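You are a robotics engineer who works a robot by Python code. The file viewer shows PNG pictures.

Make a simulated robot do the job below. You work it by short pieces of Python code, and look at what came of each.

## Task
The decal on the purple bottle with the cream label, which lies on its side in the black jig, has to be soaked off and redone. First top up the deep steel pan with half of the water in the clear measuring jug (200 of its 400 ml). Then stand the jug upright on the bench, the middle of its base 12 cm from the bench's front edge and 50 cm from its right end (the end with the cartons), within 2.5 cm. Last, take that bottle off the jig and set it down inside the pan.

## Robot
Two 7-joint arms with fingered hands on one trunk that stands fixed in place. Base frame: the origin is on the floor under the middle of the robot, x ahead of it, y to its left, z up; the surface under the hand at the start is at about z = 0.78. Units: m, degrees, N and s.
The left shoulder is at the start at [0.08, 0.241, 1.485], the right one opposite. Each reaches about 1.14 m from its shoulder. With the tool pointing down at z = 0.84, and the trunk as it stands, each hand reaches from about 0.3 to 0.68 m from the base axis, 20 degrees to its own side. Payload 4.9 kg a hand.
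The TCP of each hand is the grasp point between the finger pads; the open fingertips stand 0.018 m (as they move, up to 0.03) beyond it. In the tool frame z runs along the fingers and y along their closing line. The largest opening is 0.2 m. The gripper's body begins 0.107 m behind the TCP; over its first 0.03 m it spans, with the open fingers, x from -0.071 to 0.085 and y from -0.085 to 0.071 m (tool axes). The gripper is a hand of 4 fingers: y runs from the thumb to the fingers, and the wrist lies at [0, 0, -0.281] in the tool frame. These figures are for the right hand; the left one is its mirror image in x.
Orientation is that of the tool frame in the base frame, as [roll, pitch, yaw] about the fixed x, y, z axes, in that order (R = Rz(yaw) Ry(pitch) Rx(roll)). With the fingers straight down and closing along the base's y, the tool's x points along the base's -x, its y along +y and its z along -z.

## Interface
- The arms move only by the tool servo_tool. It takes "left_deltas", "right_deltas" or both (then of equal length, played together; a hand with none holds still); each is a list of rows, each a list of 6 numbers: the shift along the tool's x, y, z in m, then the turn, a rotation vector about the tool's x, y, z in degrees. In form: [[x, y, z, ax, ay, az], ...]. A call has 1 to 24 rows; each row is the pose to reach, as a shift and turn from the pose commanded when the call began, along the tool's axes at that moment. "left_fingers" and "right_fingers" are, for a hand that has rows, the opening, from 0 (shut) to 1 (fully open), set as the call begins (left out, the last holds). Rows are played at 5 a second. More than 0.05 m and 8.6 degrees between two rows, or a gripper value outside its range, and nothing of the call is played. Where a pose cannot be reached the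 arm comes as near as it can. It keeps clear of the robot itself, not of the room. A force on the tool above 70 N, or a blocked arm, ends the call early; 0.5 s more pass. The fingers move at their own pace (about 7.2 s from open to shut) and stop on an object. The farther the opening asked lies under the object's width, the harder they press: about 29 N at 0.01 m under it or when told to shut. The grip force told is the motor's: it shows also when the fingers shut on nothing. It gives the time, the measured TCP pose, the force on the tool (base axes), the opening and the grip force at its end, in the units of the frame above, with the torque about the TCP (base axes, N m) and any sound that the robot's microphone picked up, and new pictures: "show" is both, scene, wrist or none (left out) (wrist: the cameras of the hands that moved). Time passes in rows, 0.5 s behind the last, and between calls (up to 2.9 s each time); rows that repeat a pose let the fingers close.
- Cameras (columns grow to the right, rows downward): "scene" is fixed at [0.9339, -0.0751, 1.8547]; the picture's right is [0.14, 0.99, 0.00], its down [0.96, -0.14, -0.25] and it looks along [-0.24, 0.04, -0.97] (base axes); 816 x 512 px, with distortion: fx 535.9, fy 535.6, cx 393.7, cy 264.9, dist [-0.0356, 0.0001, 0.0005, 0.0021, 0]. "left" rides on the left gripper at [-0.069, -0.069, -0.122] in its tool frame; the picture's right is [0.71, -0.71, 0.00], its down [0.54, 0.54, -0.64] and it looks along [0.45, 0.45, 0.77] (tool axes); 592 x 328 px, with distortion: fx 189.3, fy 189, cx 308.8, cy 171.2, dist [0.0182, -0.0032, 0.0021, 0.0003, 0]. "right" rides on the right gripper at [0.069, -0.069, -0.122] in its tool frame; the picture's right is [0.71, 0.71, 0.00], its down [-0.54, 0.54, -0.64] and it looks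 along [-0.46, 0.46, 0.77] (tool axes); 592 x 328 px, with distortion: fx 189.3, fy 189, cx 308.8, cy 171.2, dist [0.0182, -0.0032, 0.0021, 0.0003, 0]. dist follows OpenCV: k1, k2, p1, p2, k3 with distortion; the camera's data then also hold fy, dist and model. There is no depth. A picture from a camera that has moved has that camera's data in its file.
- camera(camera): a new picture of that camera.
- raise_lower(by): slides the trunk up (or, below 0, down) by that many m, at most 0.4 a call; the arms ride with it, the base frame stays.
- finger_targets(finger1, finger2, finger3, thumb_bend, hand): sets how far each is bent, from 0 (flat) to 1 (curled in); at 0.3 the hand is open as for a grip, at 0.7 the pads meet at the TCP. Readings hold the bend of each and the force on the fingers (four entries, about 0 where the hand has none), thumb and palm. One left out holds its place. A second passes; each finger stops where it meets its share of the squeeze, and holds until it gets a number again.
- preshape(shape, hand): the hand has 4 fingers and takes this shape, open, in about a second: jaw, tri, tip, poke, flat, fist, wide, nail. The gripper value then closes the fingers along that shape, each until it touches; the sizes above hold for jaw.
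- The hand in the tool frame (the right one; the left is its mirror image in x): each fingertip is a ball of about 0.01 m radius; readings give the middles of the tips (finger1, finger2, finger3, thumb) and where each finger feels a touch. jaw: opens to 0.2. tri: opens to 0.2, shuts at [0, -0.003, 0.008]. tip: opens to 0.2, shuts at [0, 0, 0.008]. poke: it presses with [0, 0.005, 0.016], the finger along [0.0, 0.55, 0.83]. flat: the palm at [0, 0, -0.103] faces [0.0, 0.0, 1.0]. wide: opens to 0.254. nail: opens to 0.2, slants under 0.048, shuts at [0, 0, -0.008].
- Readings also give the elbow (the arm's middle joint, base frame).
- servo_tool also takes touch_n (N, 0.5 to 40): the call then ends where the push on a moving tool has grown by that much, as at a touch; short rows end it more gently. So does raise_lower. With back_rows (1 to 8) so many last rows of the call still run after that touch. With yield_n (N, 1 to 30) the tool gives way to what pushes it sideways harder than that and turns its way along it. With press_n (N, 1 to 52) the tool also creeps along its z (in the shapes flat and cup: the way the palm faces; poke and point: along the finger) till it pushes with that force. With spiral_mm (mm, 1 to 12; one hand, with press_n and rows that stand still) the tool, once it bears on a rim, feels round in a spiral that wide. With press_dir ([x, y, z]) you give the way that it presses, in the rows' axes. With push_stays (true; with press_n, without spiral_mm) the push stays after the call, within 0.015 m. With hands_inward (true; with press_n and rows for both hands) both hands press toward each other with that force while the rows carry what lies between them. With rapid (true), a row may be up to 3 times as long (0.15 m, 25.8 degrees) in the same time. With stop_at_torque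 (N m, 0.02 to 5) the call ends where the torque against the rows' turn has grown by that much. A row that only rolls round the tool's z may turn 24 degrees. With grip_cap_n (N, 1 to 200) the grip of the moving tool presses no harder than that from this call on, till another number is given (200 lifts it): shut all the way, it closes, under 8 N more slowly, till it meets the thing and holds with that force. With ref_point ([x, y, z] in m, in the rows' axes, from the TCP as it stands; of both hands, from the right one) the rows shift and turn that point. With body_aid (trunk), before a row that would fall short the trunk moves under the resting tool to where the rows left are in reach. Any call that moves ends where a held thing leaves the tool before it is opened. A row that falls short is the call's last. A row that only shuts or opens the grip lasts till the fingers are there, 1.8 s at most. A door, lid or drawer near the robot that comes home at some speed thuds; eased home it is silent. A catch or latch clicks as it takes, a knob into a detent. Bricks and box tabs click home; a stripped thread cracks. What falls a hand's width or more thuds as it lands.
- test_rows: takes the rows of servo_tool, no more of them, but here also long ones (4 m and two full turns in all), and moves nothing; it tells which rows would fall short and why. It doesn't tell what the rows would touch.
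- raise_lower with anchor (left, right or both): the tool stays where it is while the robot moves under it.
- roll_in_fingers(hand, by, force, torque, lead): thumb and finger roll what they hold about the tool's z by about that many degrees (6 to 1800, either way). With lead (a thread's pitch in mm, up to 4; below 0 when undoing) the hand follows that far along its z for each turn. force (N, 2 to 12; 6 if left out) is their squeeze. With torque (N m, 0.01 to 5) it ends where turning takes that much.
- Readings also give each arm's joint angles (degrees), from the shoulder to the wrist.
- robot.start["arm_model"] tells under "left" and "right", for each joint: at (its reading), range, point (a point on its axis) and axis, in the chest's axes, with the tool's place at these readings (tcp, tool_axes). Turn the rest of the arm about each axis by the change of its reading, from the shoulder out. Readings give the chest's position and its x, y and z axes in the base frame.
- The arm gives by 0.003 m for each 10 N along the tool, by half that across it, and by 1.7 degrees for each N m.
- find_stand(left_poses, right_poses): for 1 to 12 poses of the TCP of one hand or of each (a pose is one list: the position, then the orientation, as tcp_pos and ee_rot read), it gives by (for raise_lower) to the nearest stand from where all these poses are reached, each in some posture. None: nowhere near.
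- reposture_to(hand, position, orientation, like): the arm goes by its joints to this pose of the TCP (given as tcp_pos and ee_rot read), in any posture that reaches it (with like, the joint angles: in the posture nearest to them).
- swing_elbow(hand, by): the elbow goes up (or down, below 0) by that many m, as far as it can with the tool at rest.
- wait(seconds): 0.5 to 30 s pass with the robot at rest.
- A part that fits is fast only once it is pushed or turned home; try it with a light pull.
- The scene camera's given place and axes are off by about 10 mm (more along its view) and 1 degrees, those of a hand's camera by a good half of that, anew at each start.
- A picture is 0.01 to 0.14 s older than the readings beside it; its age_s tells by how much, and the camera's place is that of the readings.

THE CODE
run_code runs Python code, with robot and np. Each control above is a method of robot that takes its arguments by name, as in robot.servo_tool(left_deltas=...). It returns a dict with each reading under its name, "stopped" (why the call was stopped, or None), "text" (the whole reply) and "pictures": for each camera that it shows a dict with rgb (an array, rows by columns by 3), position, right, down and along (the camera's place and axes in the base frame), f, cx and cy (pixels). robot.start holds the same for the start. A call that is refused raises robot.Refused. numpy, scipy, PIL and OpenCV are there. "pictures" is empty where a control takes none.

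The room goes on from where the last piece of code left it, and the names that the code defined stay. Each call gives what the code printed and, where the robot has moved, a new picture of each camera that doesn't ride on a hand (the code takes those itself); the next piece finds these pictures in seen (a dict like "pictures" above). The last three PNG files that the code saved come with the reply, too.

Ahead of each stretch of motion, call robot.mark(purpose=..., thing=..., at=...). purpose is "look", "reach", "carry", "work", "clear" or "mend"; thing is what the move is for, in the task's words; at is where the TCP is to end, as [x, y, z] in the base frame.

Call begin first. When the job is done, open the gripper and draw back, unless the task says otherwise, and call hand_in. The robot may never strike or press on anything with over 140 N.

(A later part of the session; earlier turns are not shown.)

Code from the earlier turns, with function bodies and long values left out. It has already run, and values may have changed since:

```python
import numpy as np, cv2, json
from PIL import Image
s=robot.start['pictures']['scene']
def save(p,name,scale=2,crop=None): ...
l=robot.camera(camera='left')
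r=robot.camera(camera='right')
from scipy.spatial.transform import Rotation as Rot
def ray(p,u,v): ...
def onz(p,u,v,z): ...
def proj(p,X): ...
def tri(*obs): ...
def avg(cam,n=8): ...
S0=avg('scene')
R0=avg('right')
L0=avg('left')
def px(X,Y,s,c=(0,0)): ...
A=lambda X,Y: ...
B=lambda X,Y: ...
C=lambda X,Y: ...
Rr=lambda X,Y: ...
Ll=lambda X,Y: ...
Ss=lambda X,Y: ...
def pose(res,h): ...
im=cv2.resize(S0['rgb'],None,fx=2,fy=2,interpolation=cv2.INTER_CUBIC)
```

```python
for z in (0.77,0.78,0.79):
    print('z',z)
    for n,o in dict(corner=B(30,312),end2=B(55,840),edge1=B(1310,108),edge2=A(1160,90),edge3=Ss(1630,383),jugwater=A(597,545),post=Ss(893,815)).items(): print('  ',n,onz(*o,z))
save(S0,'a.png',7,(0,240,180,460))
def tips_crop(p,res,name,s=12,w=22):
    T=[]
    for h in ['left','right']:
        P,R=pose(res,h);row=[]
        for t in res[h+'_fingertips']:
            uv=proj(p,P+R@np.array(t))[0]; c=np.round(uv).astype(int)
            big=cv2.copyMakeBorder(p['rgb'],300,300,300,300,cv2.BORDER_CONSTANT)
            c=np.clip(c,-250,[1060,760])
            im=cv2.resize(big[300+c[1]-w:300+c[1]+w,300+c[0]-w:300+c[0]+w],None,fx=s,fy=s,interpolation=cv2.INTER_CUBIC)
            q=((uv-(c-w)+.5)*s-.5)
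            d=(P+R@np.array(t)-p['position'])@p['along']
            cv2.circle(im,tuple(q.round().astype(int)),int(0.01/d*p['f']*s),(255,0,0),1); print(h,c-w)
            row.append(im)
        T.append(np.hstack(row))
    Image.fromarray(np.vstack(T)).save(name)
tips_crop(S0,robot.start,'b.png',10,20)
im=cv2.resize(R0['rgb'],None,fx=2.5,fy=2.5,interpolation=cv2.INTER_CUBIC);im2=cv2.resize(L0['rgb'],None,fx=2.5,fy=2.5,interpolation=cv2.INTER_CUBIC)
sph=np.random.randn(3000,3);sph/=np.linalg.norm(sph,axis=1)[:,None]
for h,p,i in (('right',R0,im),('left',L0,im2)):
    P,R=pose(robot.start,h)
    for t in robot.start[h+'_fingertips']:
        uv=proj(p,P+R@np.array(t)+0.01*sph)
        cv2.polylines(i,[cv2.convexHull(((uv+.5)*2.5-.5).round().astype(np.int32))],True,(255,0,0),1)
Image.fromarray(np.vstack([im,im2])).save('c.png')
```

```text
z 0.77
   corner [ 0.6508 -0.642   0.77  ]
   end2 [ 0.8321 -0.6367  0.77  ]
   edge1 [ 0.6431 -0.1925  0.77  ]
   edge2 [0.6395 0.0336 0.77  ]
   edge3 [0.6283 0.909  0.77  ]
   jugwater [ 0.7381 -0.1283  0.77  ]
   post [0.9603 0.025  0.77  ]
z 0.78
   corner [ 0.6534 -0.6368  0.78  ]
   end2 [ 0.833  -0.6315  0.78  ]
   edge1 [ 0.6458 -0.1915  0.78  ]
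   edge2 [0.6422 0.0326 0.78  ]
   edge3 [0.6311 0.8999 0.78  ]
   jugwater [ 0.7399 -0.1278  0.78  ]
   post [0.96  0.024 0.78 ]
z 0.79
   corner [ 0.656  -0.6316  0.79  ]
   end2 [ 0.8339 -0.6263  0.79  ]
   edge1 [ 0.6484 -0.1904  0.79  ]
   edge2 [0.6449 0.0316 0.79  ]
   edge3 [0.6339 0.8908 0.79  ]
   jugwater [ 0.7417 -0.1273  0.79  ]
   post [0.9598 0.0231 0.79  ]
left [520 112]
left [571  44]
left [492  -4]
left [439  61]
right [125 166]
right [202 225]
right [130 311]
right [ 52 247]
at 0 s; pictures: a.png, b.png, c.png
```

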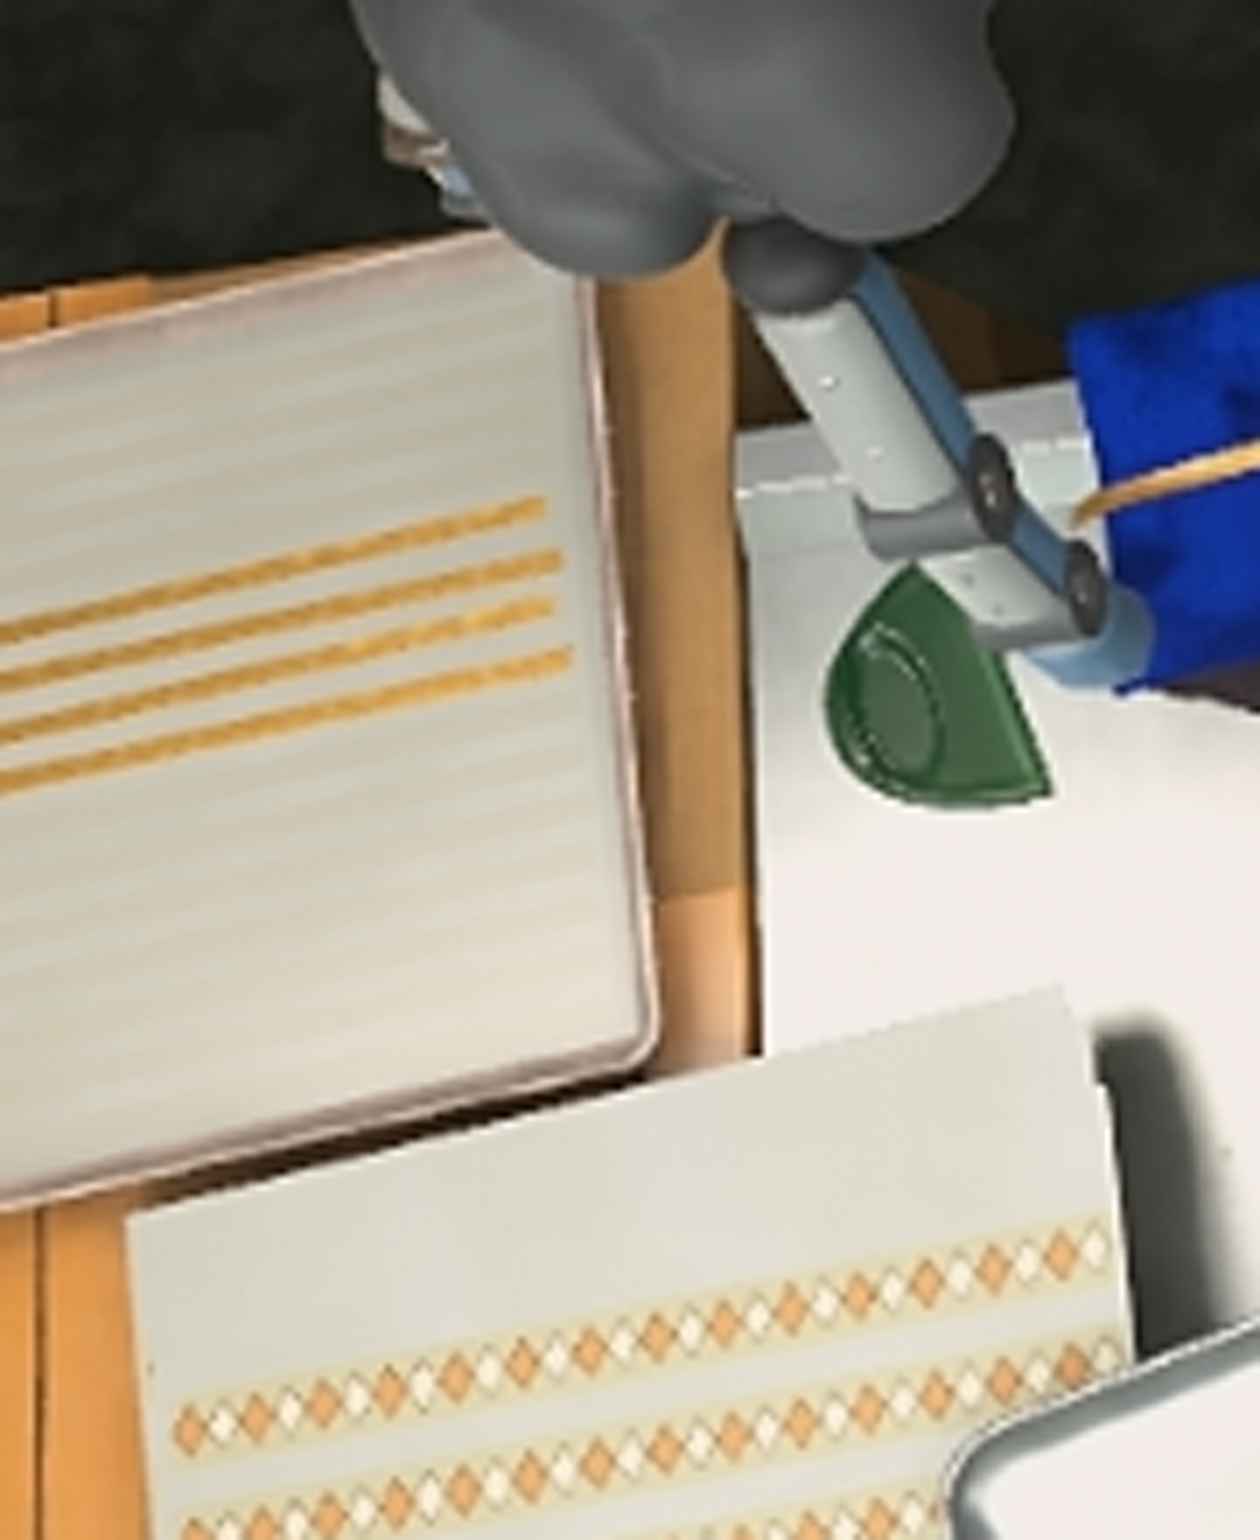

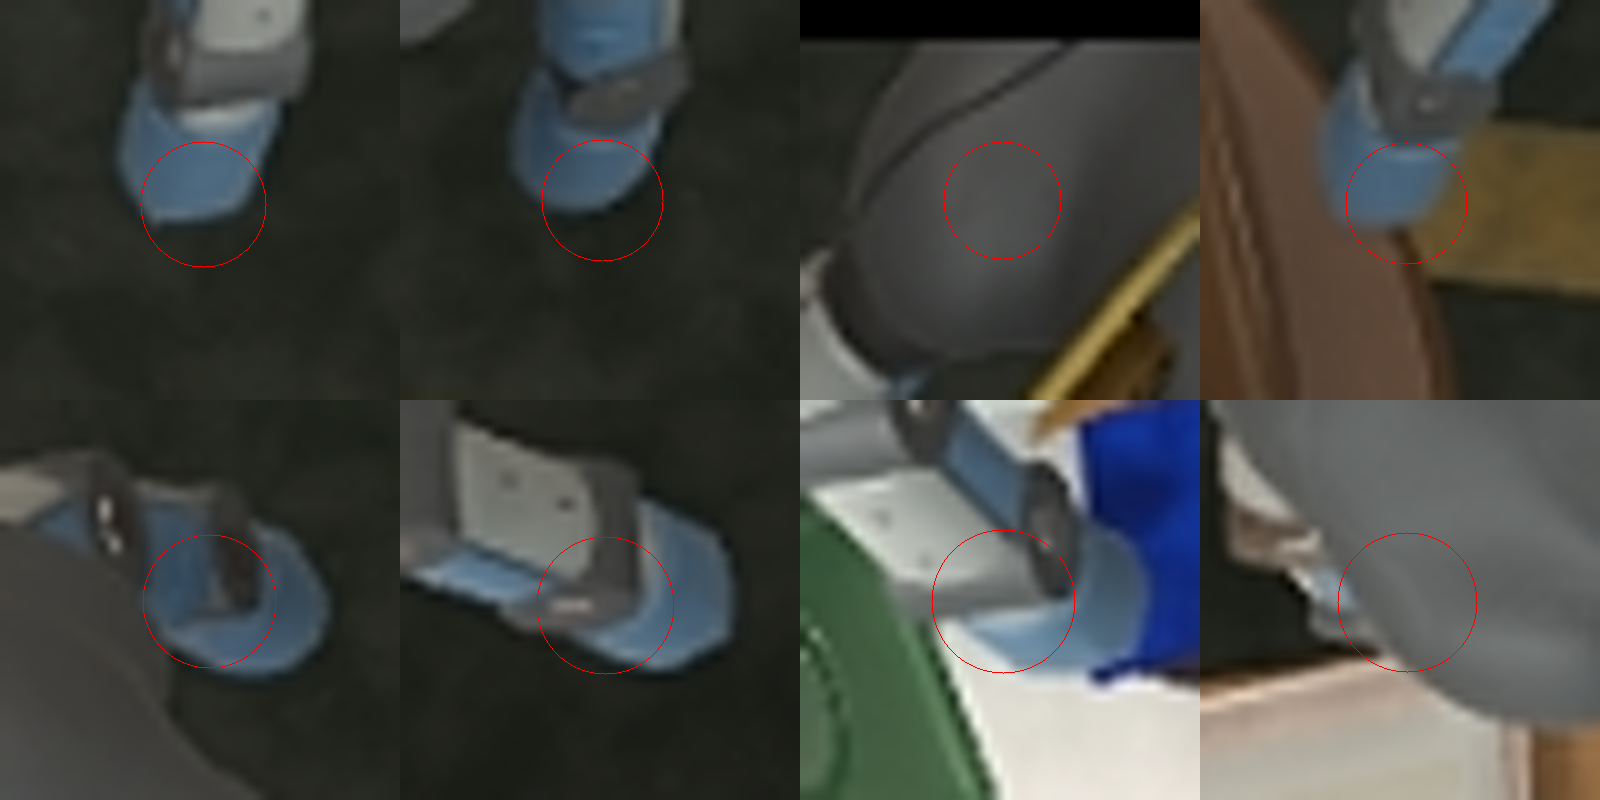

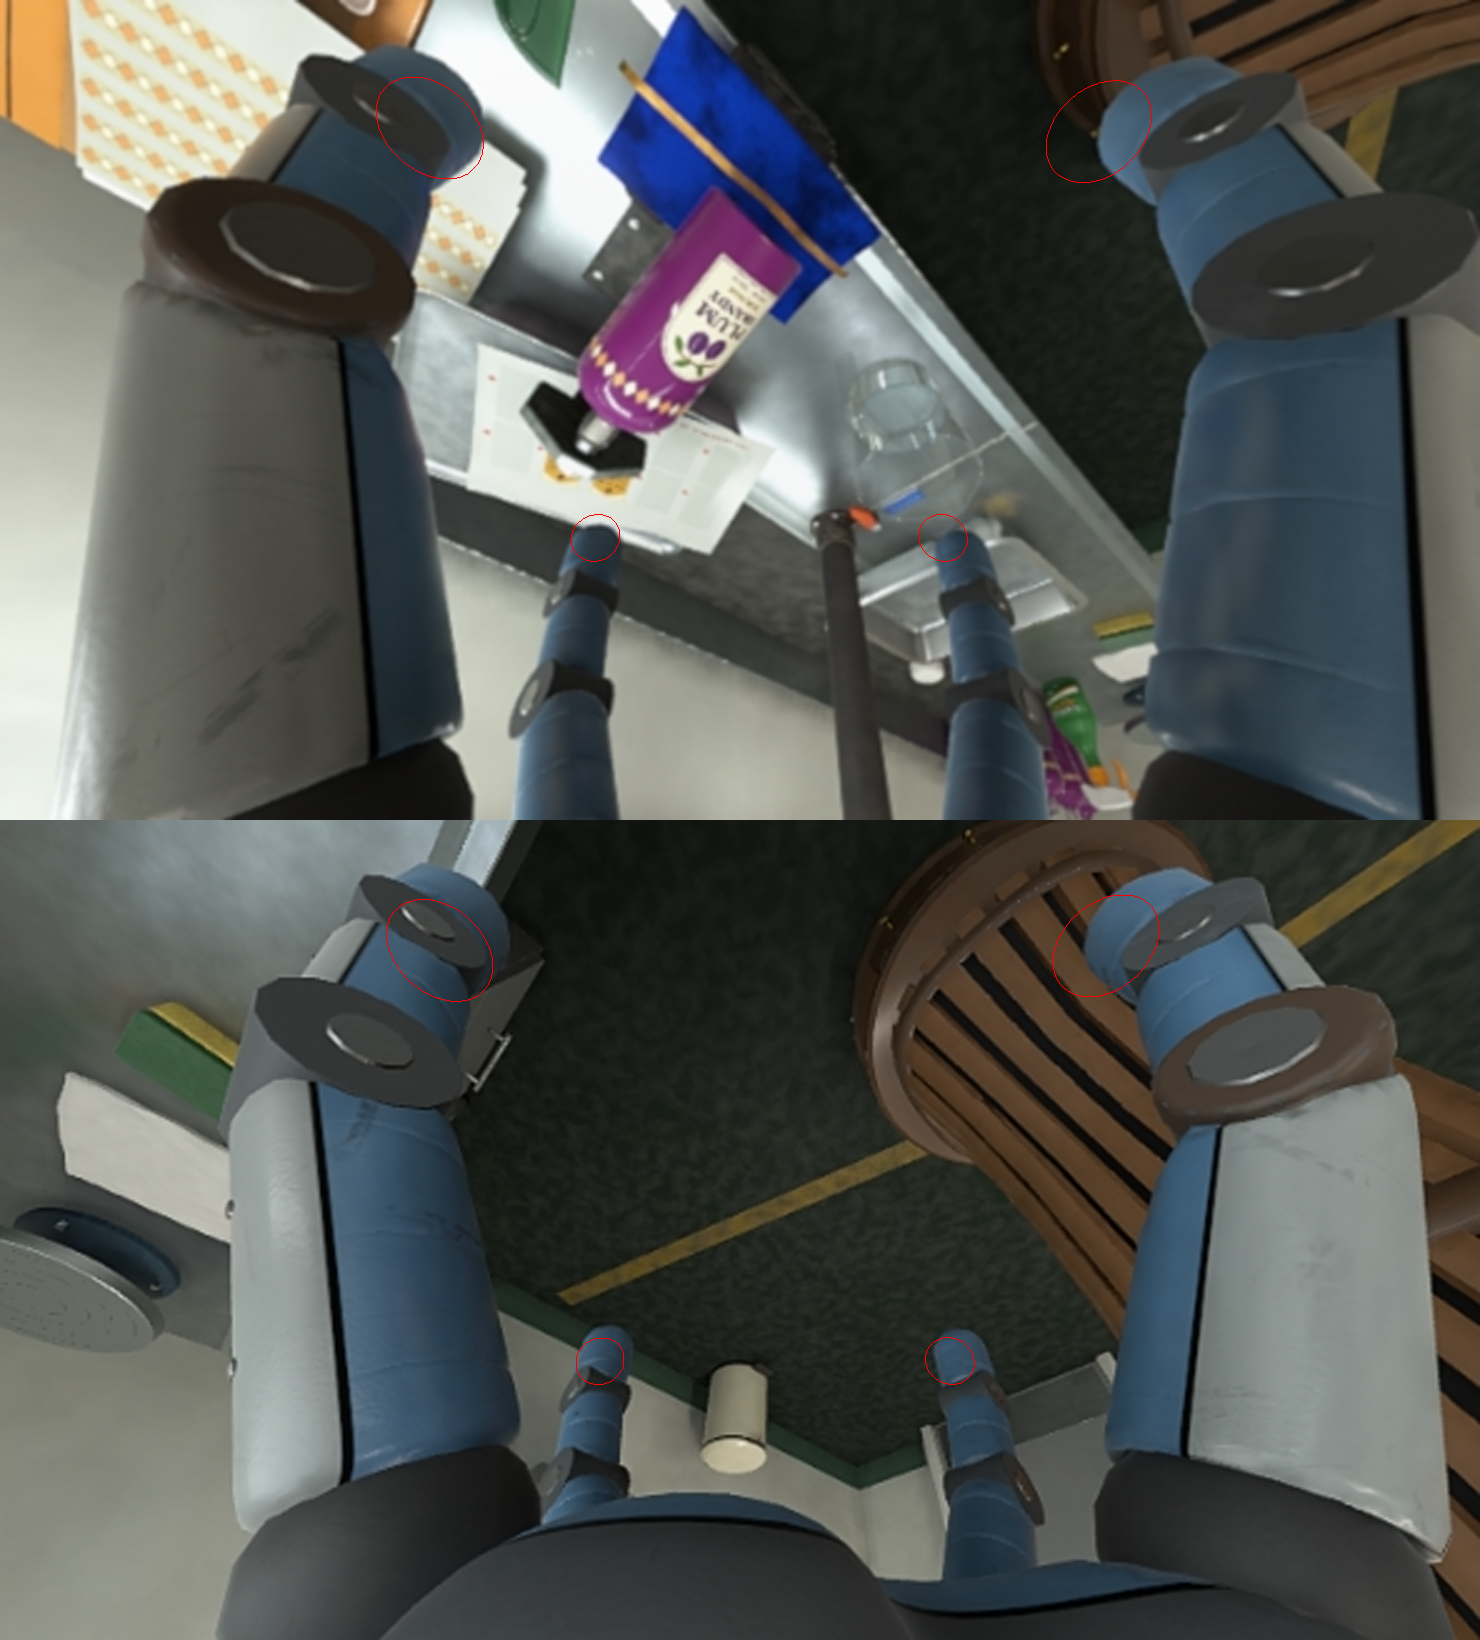

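```python
from scipy.optimize import least_squares
S0['cam']='scene';R0['cam']='right';L0['cam']='left'
def corr(p,x):
    M=np.stack([p['right'],p['down'],p['along']],1)
    U,_,V=np.linalg.svd(M);M=U@V
    M2=M@Rot.from_rotvec(x[3:6]).as_matrix()
    q=dict(p);q['position']=np.array(p['position'])+M@x[:3];q['right'],q['down'],q['along']=M2.T;return q
R6=lambda X,Y:(R0,*px(X,Y,6,(140,0)))
P6=lambda X,Y:(S0,*px(X,Y,6,(420,240)))
S7=lambda X,Y:(S0,*px(X,Y,7,(0,240)))
def tipw(res,h,i):
    P,R=pose(res,h);return P+R@np.array(res[h+'_fingertips'][i])
st=robot.start
known=[(tipw(st,'left',0),(S0,537.85,127.55),1),(tipw(st,'left',1),(S0,588.05,58.55),1),(tipw(st,'left',3),(S0,456.75,76.95),1),
(tipw(st,'right',0),(S0,150.55,186.05),1),(tipw(st,'right',1),(S0,228.25,244.25),1),(tipw(st,'right',2),(S0,157.05,330.75),1),
(tipw(st,'right',3),Rr(425,103),4),(tipw(st,'right',0),Rr(1157,115),4),(tipw(st,'right',2),Rr(596,548),2),(tipw(st,'right',1),Rr(961,553),2),
(tipw(st,'left',0),Ll(450,100),4),(tipw(st,'left',3),Ll(1143,105),4),(tipw(st,'left',1),Ll(607,529),2),(tipw(st,'left',2),Ll(960,532),2)]
feat=dict(seam_edge=[A(1160,90),C(838,393)],seam_foot=[A(1170,232),C(745,430)],label=[A(1380,872),C(418,645)],knob=[A(1380,1058),C(325,725)],
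 paper=[B(1288,715),R6(1020,1074)],shard=[S7(1052,793),R6(502,210)],cloth1=[B(905,105),R6(1274,570)],cloth2=[B(937,420),R6(1043,777)],cloth3=[B(318,215),R6(802,14)],cloth4=[B(358,535),R6(596,382)],
 plum1=[B(624,477),R6(833,822)],plum2=[B(680,467),R6(876,838)],dot1=[B(1160,940),R6(854,1083)],dot2=[B(1281,1169),R6(803,1181)],sheet=[S7(1060,985),R6(422,410)],
 sponge=[Ss(1476,552),Ll(118,232)],towel=[Ss(1550,588),Ll(68,253),C(1018,1152)])
flat=['seam_foot','label']
CI={'scene':0,'right':1,'left':2}
def BA(verbose=True):
    global cal,PT
    names=list(feat)
    x0=np.concatenate([np.zeros(18)]+[tri(*feat[n])[0] for n in names])
    sig=np.array([.008,.008,.015,.012,.012,.012]+[.005,.005,.008,.008,.008,.008]*2)
    def f(x,rep=False):
        r=[x[:18]/sig];cache={}
        def cp(p):
            if id(p) not in cache: i=CI[p['cam']];cache[id(p)]=corr(p,x[6*i:6*i+6])
            return cache[id(p)]
        for X,(p,u,v),s_ in known:
            e=(proj(cp(p),X)[0]-[u,v]);r.append(e/s_)
            if rep: print('known',p['cam'],e.round(1))
        for k,n in enumerate(names):
            X=x[18+3*k:21+3*k];es=[]
            for p,u,v in feat[n]:
                e=(proj(cp(p),X)[0]-[u,v]);r.append(e/.6);es.append(round(float(np.linalg.norm(e)),1))
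            if rep: print(n,X,es)
        zs=np.array([x[20+3*names.index(n)] for n in flat]);r.append((zs-zs.mean())/.001)
        return np.concatenate(r)
    sol=least_squares(f,x0,loss='soft_l1',x_scale=.01)
    if verbose:f(sol.x,True)
    cal=sol.x[:18].reshape(3,6);PT={n:sol.x[18+3*k:21+3*k] for k,n in enumerate(names)};print(cal)
BA()
def cc(p): return corr(p,cal[CI[p['cam']]])
def O(o): return (cc(o[0]),o[1],o[2])
for n,o in dict(corner=S7(735,432),edge1=B(1310,108),edge2=A(1160,90),edge3=Ss(1630,383)).items(): print(n,onz(*O(o),PT['seam_edge'][2]))
```

```text
known scene [ 0.8 -0.8]
known scene [-0.4 -0.4]
known scene [1.1 0.7]
known scene [-0.9  0.8]
known scene [-1.3 -0.2]
known scene [ 0.3 -0.8]
known right [-0.2  2. ]
known right [-1.6  1.5]
known right [ 0.3 -0.9]
known right [-0.2 -1.2]
known left [ 0.8 -0.7]
known left [-1.1 -1.1]
known left [-0.5 -0.1]
known left [0.1 0.3]
seam_edge [0.6516 0.0279 0.7832] [0.2, 0.3]
seam_foot [0.6876 0.025  0.7768] [0.2, 0.5]
label [0.8588 0.0472 0.7763] [0.3, 0.8]
knob [0.9054 0.0358 0.7999] [0.0, 0.0]
paper [ 0.861  -0.2201  0.8641] [0.1, 0.1]
shard [ 0.769  -0.5601  0.7744] [0.1, 0.1]
cloth1 [ 0.6489 -0.3182  0.8604] [0.2, 0.2]
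cloth2 [ 0.7528 -0.3179  0.8625] [0.2, 0.3]
cloth3 [ 0.6529 -0.5103  0.8586] [0.2, 0.1]
cloth4 [ 0.7589 -0.5023  0.8619] [0.1, 0.1]
plum1 [ 0.7719 -0.3858  0.957 ] [0.1, 0.1]
plum2 [ 0.7705 -0.3718  0.9505] [0.1, 0.2]
dot1 [ 0.921  -0.2675  0.8613] [0.1, 0.1]
dot2 [ 0.9928 -0.2405  0.8576] [0.1, 0.1]
sheet [ 0.8278 -0.5447  0.8099] [0.4, 0.4]
sponge [0.8133 0.653  0.7982] [0.4, 0.6]
towel [0.8603 0.7365 0.7746] [0.1, 0.3, 0.3]
[[-0.0071  0.0035 -0.0095 -0.0034  0.0028  0.0185]
 [-0.0045 -0.0023  0.0099 -0.0002 -0.001  -0.0107]
 [-0.0046  0.003   0.0036 -0.0098  0.0015 -0.0122]]
corner [ 0.6489 -0.6447  0.7832]
edge1 [ 0.6504 -0.1969  0.7832]
edge2 [0.6511 0.0281 0.7832]
edge3 [0.6568 0.8968 0.7832]
at 0 s; pictures: none, as the robot has not moved
```

```python
th=np.linspace(0,2*np.pi,721)
def circ(c,r): return np.stack([c[0]+r*np.cos(th),c[1]+r*np.sin(th),c[2]+0*th],1)
def dcurve(o,curve):
    p,u,v=O(o);q=proj(p,curve);a=q[:-1];b=q[1:];ab=b-a;t=np.clip((([u,v]-a)*ab).sum(1)/((ab*ab).sum(1)+1e-12),0,1)
    return np.linalg.norm(a+t[:,None]*ab-[u,v],axis=1).min()
def fitc(obs,x0,zfix=None):
    g=lambda x:[dcurve(o,circ([x[0],x[1],x[2] if zfix is None else zfix],x[3])) for o in obs]
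    s=least_squares(g,x0,x_scale=.01,diff_step=1e-4);return s.x,np.round(s.fun,1)
rim=[A(298,470),A(335,355),A(430,255),A(530,222),A(600,222),A(685,250),A(320,588),A(415,700),A(510,752),A(620,768),A(740,722),A(795,630),C(268,560),C(272,635),C(305,497),C(555,435),C(660,520),C(660,555),C(397,702)]
print('rim',*fitc(rim,[.74,-.13,.92,.058]))
wat=[A(385,545),A(420,425),A(500,357),A(600,338),A(700,365),A(810,520),A(420,660),A(540,742),C(400,265),C(310,300),C(500,285),C(380,490),C(470,470),C(550,370)]
print('water',*fitc(wat,[.74,-.13,.83,.05]))
base=[C(390,187),C(300,210),C(470,210),C(240,300),C(510,270)]
print('base',[np.linalg.norm(onz(*O(o),.777)[:2]-[.752,-.131]).round(4) for o in base])
for n,o in dict(spout=A(880,445),h1=A(135,550),h2=A(310,488),h3=A(320,570),sp1=A(770,318),sp2=A(820,550)).items(): print(n,onz(*O(o),.92))
print('pan corner near-left',*tri(O(P6(1150,178)),O(C(998,968))))
print('pan corner near-right',*tri(O(P6(412,302)),O(C(765,757))))
print('pan corner far-left',*tri(O(P6(1410,1135)),O(C(485,1168))))
print('pan floor far-left',*tri(O(P6(1255,1060)),O(C(460,1056))))
for z in (.84,.87):
  for n,o in dict(a=P6(470,268),b=P6(1040,155),c=P6(1195,230),d=P6(1428,1040),e=P6(1360,1170),f=P6(730,1302),g=P6(497,835),h=P6(397,390)).items(): print(n,onz(*O(o),z))
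for n,o in dict(a=P6(490,380),b=P6(1020,278),c=P6(1058,320),d=P6(1258,1020),e=P6(1230,1075),f=P6(680,1190)).items(): print('floor',n,onz(*O(o),.78))
```

```text
rim [ 0.7569 -0.1312  0.9218  0.0608] [0.6 0.7 1.1 0.5 0.  0.8 0.1 1.1 0.1 1.7 2.1 1.  1.4 1.2 0.4 0.3 0.4 0.7 0.7]
water [ 0.7539 -0.1327  0.8328  0.051 ] [0.1 0.5 0.4 0.2 0.3 0.8 0.  0.3 0.  0.  0.6 0.4 0.2 0.3]
base [np.float64(0.0452), np.float64(0.0488), np.float64(0.0448), np.float64(0.051), np.float64(0.0479)]
spout [ 0.7584 -0.0624  0.92  ]
h1 [ 0.7548 -0.2301  0.92  ]
h2 [ 0.7473 -0.1896  0.92  ]
h3 [ 0.766  -0.1899  0.92  ]
sp1 [ 0.7257 -0.0821  0.92  ]
sp2 [ 0.7797 -0.0794  0.92  ]
pan corner near-left [0.7608 0.3831 0.8309] [0.0012, 0.0012]
pan corner near-right [0.7616 0.1315 0.8408] [0.003, 0.003]
pan corner far-left [1.0657 0.3847 0.8368] [0.0061, 0.0061]
pan floor far-left [1.0459 0.3611 0.7852] [0.0002, 0.0002]
a [0.7564 0.1514 0.84  ]
b [0.75   0.3446 0.84  ]
c [0.7829 0.3885 0.84  ]
d [1.044  0.3932 0.84  ]
e [1.0778 0.3619 0.84  ]
f [1.0824 0.1624 0.84  ]
g [0.9348 0.1219 0.84  ]
h [0.7918 0.1197 0.84  ]
a [0.7617 0.1445 0.87  ]
b [0.7555 0.332  0.87  ]
c [0.7875 0.3747 0.87  ]
d [1.0409 0.3792 0.87  ]
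e [1.0737 0.3488 0.87  ]
f [1.0782 0.1552 0.87  ]
g [0.9349 0.1159 0.87  ]
h [0.7961 0.1138 0.87  ]
floor a [0.785  0.1636 0.78  ]
floor b [0.7803 0.3517 0.78  ]
floor c [0.7968 0.361  0.78  ]
floor d [1.0345 0.3674 0.78  ]
floor e [1.0498 0.3538 0.78  ]
floor f [1.0545 0.1685 0.78  ]
at 0 s; pictures: none, as the robot has not moved
```

```python
save(S0,'a.png',8,(440,0,620,145))
def on_tool_plane(o,h,ax,val,res=st):
    P,R=pose(res,h);oo,d=ray(*O(o));oo=R.T@(oo-P);d=R.T@d
    return oo+d*(val-oo[ax])/d[ax]
for n,o in dict(j3=Ll(1185,107),j2=Ll(1255,228)).items(): print('thumb',n,on_tool_plane(o,'left',0,-.013))
for n,o in dict(j3=Ll(427,99),j2=Ll(370,218)).items(): print('f1',n,on_tool_plane(o,'left',1,-.012))
for n,o in dict(tip=Ll(960,532),j3=Ll(970,570),j2=Ll(990,668)).items(): print('f3',n,on_tool_plane(o,'left',1,0))
for n,o in dict(j1=Ss(1005,50),j2=Ss(945,105),j3=Ss(922,140),tip=Ss(914,154)).items(): print('thumbS',n,on_tool_plane(o,'left',0,0))
# volume held vs tilt
g=np.mgrid[-.062:.062:.001,-.062:.062:.001,0.0045:.146:.001].reshape(3,-1).T
rin=lambda z:0.0462+(z/.146)*(0.0585-0.0462)
g=g[np.hypot(g[:,0],g[:,1])<rin(g[:,2])]
print('cap',len(g)/1000,'level 400',np.sort(g[:,2])[400000],'200',np.sort(g[:,2])[200000])
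for t in range(50,86,2):
    a=np.radians(t);h=g[:,2]*np.cos(a)-g[:,0]*np.sin(a)
    print(t,[(h<zz*np.cos(a)-rr*np.sin(a)).sum()//1000 for rr,zz in ((.0585,.146),(.069,.146),(.069,.141))])
```

```text
thumb j3 [-0.013  -0.1019 -0.027 ]
thumb j2 [-0.013  -0.0897 -0.0611]
f1 j3 [-0.1028 -0.012  -0.0235]
f1 j2 [-0.0904 -0.012  -0.0594]
f3 tip [ 0.1107 -0.      0.0084]
f3 j3 [ 0.1064 -0.     -0.0127]
f3 j2 [ 0.0933  0.     -0.0546]
thumbS j1 [ 0.     -0.0588 -0.1099]
thumbS j2 [-0.     -0.095  -0.0543]
thumbS j3 [ 0.     -0.1078 -0.0119]
thumbS tip [ 0.     -0.1123  0.0065]
cap 1235.722 level 400 0.057499999999999996 200 0.0315
50 [np.int64(586), np.int64(478), np.int64(436)]
52 [np.int64(545), np.int64(431), np.int64(391)]
54 [np.int64(501), np.int64(384), np.int64(346)]
56 [np.int64(456), np.int64(337), np.int64(303)]
58 [np.int64(411), np.int64(293), np.int64(262)]
60 [np.int64(367), np.int64(251), np.int64(223)]
62 [np.int64(324), np.int64(211), np.int64(187)]
64 [np.int64(283), np.int64(174), np.int64(153)]
66 [np.int64(244), np.int64(140), np.int64(122)]
68 [np.int64(207), np.int64(109), np.int64(94)]
70 [np.int64(171), np.int64(81), np.int64(69)]
72 [np.int64(139), np.int64(56), np.int64(47)]
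74 [np.int64(109), np.int64(35), np.int64(28)]
76 [np.int64(81), np.int64(18), np.int64(14)]
78 [np.int64(56), np.int64(6), np.int64(4)]
80 [np.int64(34), np.int64(0), np.int64(0)]
82 [np.int64(16), np.int64(0), np.int64(0)]
84 [np.int64(3), np.int64(0), np.int64(0)]
at 0 s; pictures: a.png
```

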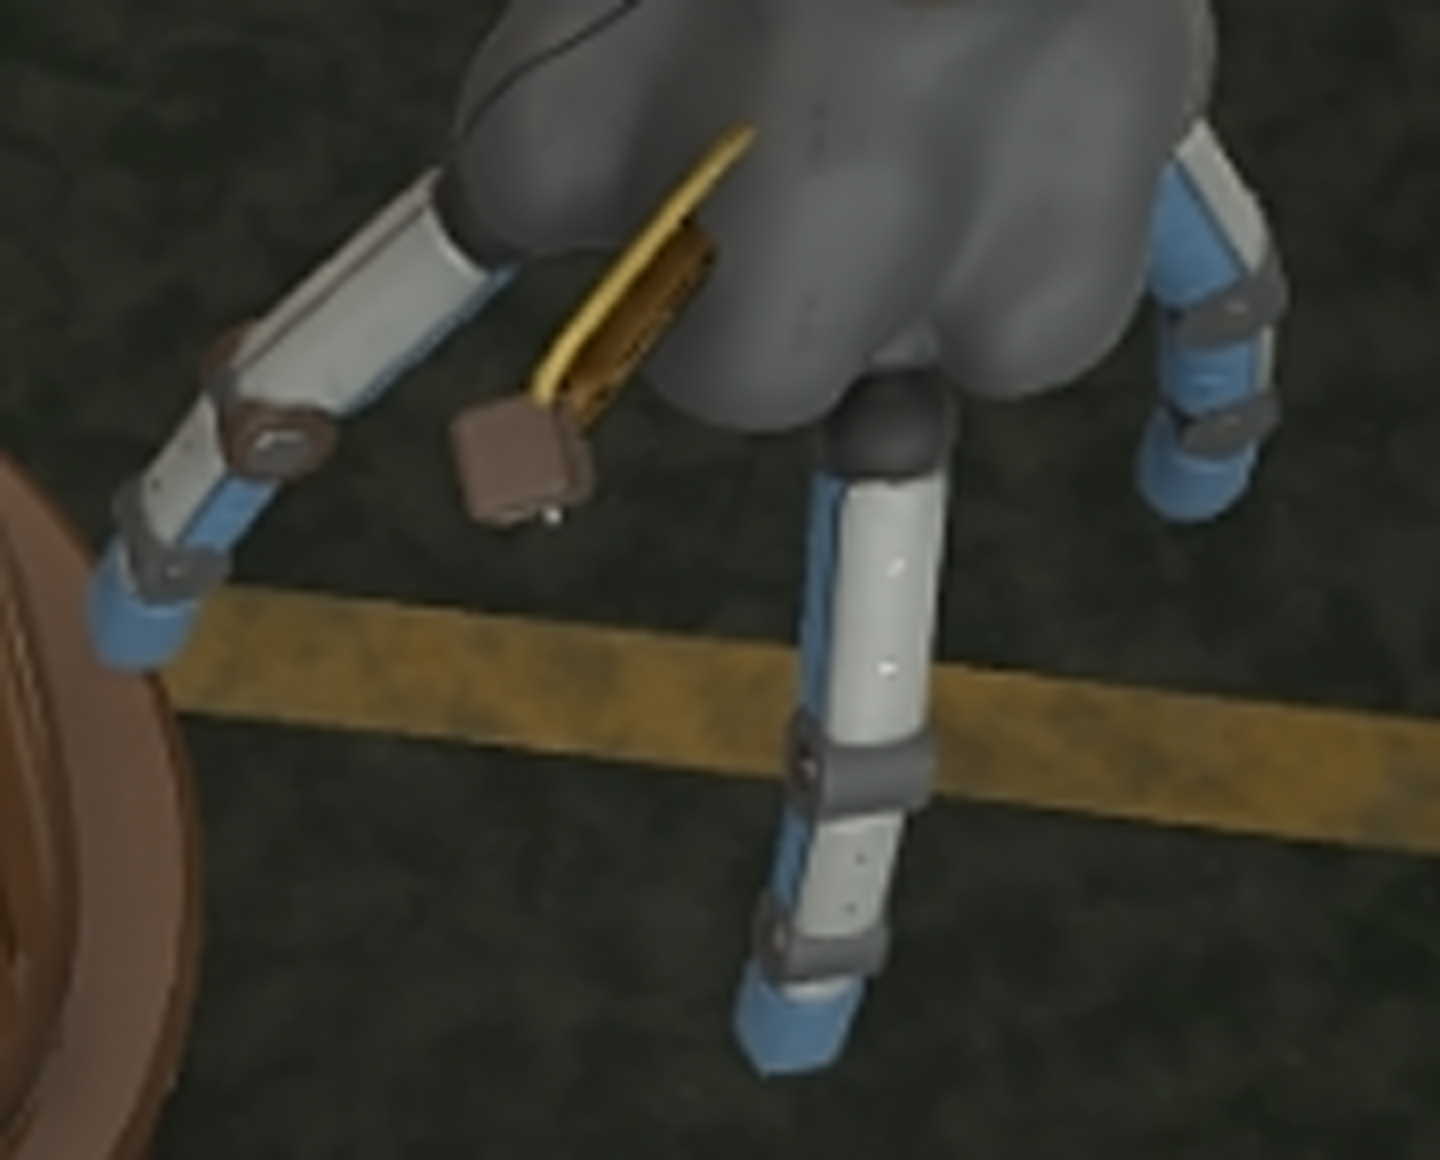

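```python
from scipy.interpolate import CubicSpline, PchipInterpolator
from scipy.spatial.transform import Slerp
CMD={h:pose(st,h) for h in ('left','right')}
RD=np.diag([-1.,1,-1])
Rz=lambda a:Rot.from_euler('z',a,degrees=True).as_matrix()
Rax=lambda ax,a:Rot.from_rotvec(np.array(ax,float)/np.linalg.norm(ax)*np.radians(a)).as_matrix()
def rows(h,poses):
    P,R=CMD[h]
    return [[*map(float,R.T@(p-P)),*map(float,Rot.from_matrix(R.T@r).as_rotvec(degrees=True))] for p,r in poses]
def steps(h,poses):
    q=[CMD[h]]+list(poses)
    return max(np.linalg.norm(a[0]-b[0]) for a,b in zip(q,q[1:])),max(np.degrees(Rot.from_matrix(a[1].T@b[1]).magnitude()) for a,b in zip(q,q[1:]))
def brief(res,h):
    print('t',res['time_s'],'stopped',res['stopped'])
    print('\n'.join(l for l in res['text'].split('\n') if not l.startswith(('right' if h=='left' else 'left','time_s','chest axes'))))
def go(h,poses,fingers=None,quiet=False,**kw):
    global last
    a={h+'_deltas':rows(h,poses)}
    if fingers is not None:a[h+'_fingers']=fingers
    res=robot.servo_tool(**a,**kw);last=res
    CMD[h]=pose(res,h) if res['stopped'] else (np.array(poses[-1][0]),poses[-1][1])
    for k,p in res['pictures'].items():p['cam']=k
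    if not quiet:brief(res,h)
    return res
def shot(cam,n=4):
    p=avg(cam,n);p['cam']=cam;return p
def ease(n): return (1-np.cos(np.pi*np.arange(1,n+1)/n))/2
def bez(pts,n):
    pts=np.array(pts,float);t=np.linspace(0,1,400);from math import comb
    m=len(pts)-1;c=sum(comb(m,i)*(t**i*(1-t)**(m-i))[:,None]*pts[i] for i in range(m+1))
    s=np.r_[0,np.cumsum(np.linalg.norm(np.diff(c,axis=0),axis=1))];e=ease(n)*s[-1]
    return np.stack([np.interp(e,s,c[:,k]) for k in range(3)],1)
def path(h,via,R1,n):
    P,R=CMD[h];ps=bez([P]+list(via),n);sl=Slerp([0,1],Rot.from_matrix([R,R1]))
    return [(p,sl(min(e,1)).as_matrix()) for p,e in zip(ps,ease(n))]
RG=Rz(-46)@RD
LIP=np.array([.07/2**.5,.07/2**.5,-.022])
def pourpose(L,psi,t):
    d=Rz(psi)@[0,1,0];R=Rax(np.cross([0,0,1],d),t)@Rz(psi-45)@RD
    return np.array(L)-R@LIP,R
p1=path('left',[[.68,.05,1.10],[.755,-.132,1.08],[.755,-.132,.99]],RG,19)
print(steps('left',p1))
print(robot.test_rows(left_deltas=rows('left',p1))['text'])
seq=[p1[6],p1[10],p1[-1],(np.array([.755,-.132,.90]),RG),(np.array([.755,-.132,1.0]),RG),pourpose([.76,.12,1.02],20,0),pourpose([.85,.25,.99],45,25),pourpose([.89,.27,.93],50,50),pourpose([.89,.27,.895],50,65),pourpose([.89,.27,.895],50,73),pourpose([.85,.25,.99],45,25),(np.array([.771,-.145,1.0]),RG),(np.array([.771,-.145,.895]),RG)]
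print(robot.test_rows(left_deltas=rows('left',seq)))
```

```text
(np.float64(0.04182128570317862), np.float64(3.8069357536615405))
left hand would fall short: row 6, 7, 8, 9, 10, 11, 12, 13, 14, 15, 16, 17, 18, 19 (row 6: joint 1, 2 at its end (1 is at the shoulder); short by 0.011 m and 1.0 degrees; another posture of the arm reaches the last pose; with body_aid the robot looks for a place from which the rows are in reach)
left fingertips at the last pose, as now bent (base frame): [[0.829, -0.211, 0.986], [0.832, -0.056, 0.985], [0.676, -0.053, 0.985], [0.673, -0.208, 0.985]]
{'stopped': None, 'text': 'left hand would fall short: row 1, 2, 3, 4, 5, 6, 7, 8, 9, 10, 11, 12, 13 (row 1: joint 1, 2 at its end (1 is at the shoulder); short by 0.028 m and 3.0 degrees; another posture of the arm reaches the last pose; with body_aid the robot looks for a place from which the rows are in reach)\nleft fingertips at the last pose, as now bent (base frame): [[0.845, -0.225, 0.891], [0.848, -0.069, 0.89], [0.693, -0.066, 0.89], [0.69, -0.222, 0.89]]', 'left hand would fall short': 'row 1, 2, 3, 4, 5, 6, 7, 8, 9, 10, 11, 12, 13 (row 1: joint 1, 2 at its end (1 is at the shoulder); short by 0.028 m and 3.0 degrees; another posture of the arm reaches the last pose; with body_aid the robot looks for a place from which the rows are in reach)', 'left fingertips at the last pose, as now bent (base frame)': [[0.845, -0.225, 0.891], [0.848, -0.069, 0.89], [0.693, -0.066, 0.89], [0.69, -0.222, 0.89]], 'pictures': {}}
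at 0 s; pictures: scene
```

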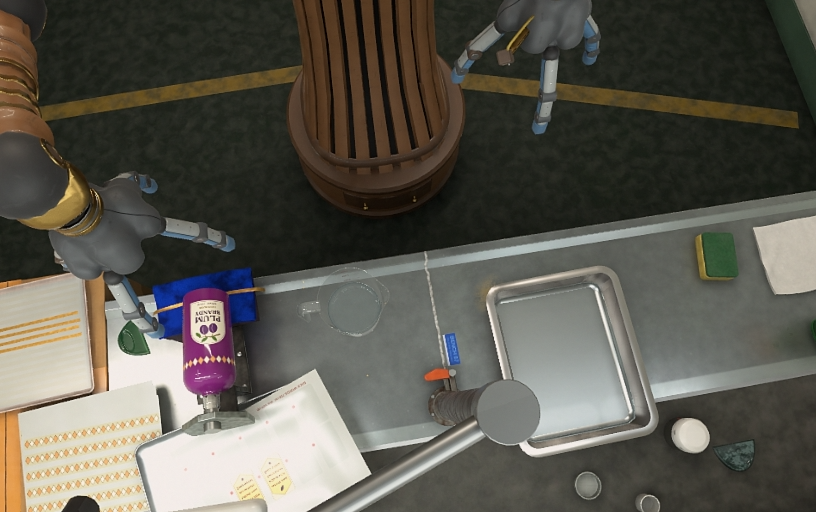

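```python
sil=[B(497,320),B(496,500),B(499,640),B(500,780),B(775,290),B(790,450),B(806,640),B(812,770),R6(862,455),R6(780,555),R6(680,690),R6(580,828),R6(1078,660),R6(1005,745),R6(925,850),R6(810,982)]
def ldist(o,c,a):
    oo,d=ray(*O(o));n=np.cross(d,a);return abs((oo-c)@n)/np.linalg.norm(n)
def f(x):
    c=np.array([.78,x[0],x[1]]);a=np.array([1,x[2],x[3]]);a/=np.linalg.norm(a)
    return [ldist(o,c,a)-x[4] for o in sil]
s_=least_squares(f,[-.38,.91,0,0,.044],x_scale=.01);x=s_.x;print(x,s_.fun.round(4))
bc=np.array([.78,x[0],x[1]]);ba=np.array([1,x[2],x[3]]);ba/=np.linalg.norm(ba);br=x[4]
def along(o):
    oo,d=ray(*O(o));t=np.linalg.lstsq(np.stack([ba,-d],1),oo-bc,rcond=None)[0];return t[0]
def oncyl(o,r):
    oo,d=ray(*O(o));w=oo-bc;wp=w-(w@ba)*ba;dp=d-(d@ba)*ba
    t=np.roots([dp@dp,2*wp@dp,wp@wp-r*r]).real.min();return (w+t*d)@ba
print('base',oncyl(B(640,228),br),oncyl(R6(980,555),br),'band',oncyl(B(640,657),br),oncyl(R6(670,930),br))
print('shoulder',along(B(656,790)),'metal start',oncyl(B(668,872),.015),'metal end',oncyl(B(668,950),.014),oncyl(R6(580,1055),.014),'plate',along(B(668,1010)))
print(tri(O(B(640,1005)),O(R6(545,1120))))
save(S0,'a.png',16,(175,380,260,445));save(R0,'b.png',20,(200,145,270,200))
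```

```text
[-0.393   0.9179  0.051   0.274   0.042 ] [-0.0011 -0.     -0.0002  0.0003 -0.0015 -0.0001  0.0008  0.0001 -0.0012  0.0006  0.0009  0.0007 -0.0002 -0.0006  0.0013  0.0003]
base -0.07705567218695294 -0.0772845278533742 band 0.05850652880052942 0.05705512809630192
shoulder 0.08191849976546565 metal start 0.11129091926358664 metal end 0.13286180155285582 0.12206387378101463 plate 0.14519570022466427
(array([ 0.9173, -0.3865,  0.9741]), [0.001, 0.001])
at 0 s; pictures: a.png, b.png
```

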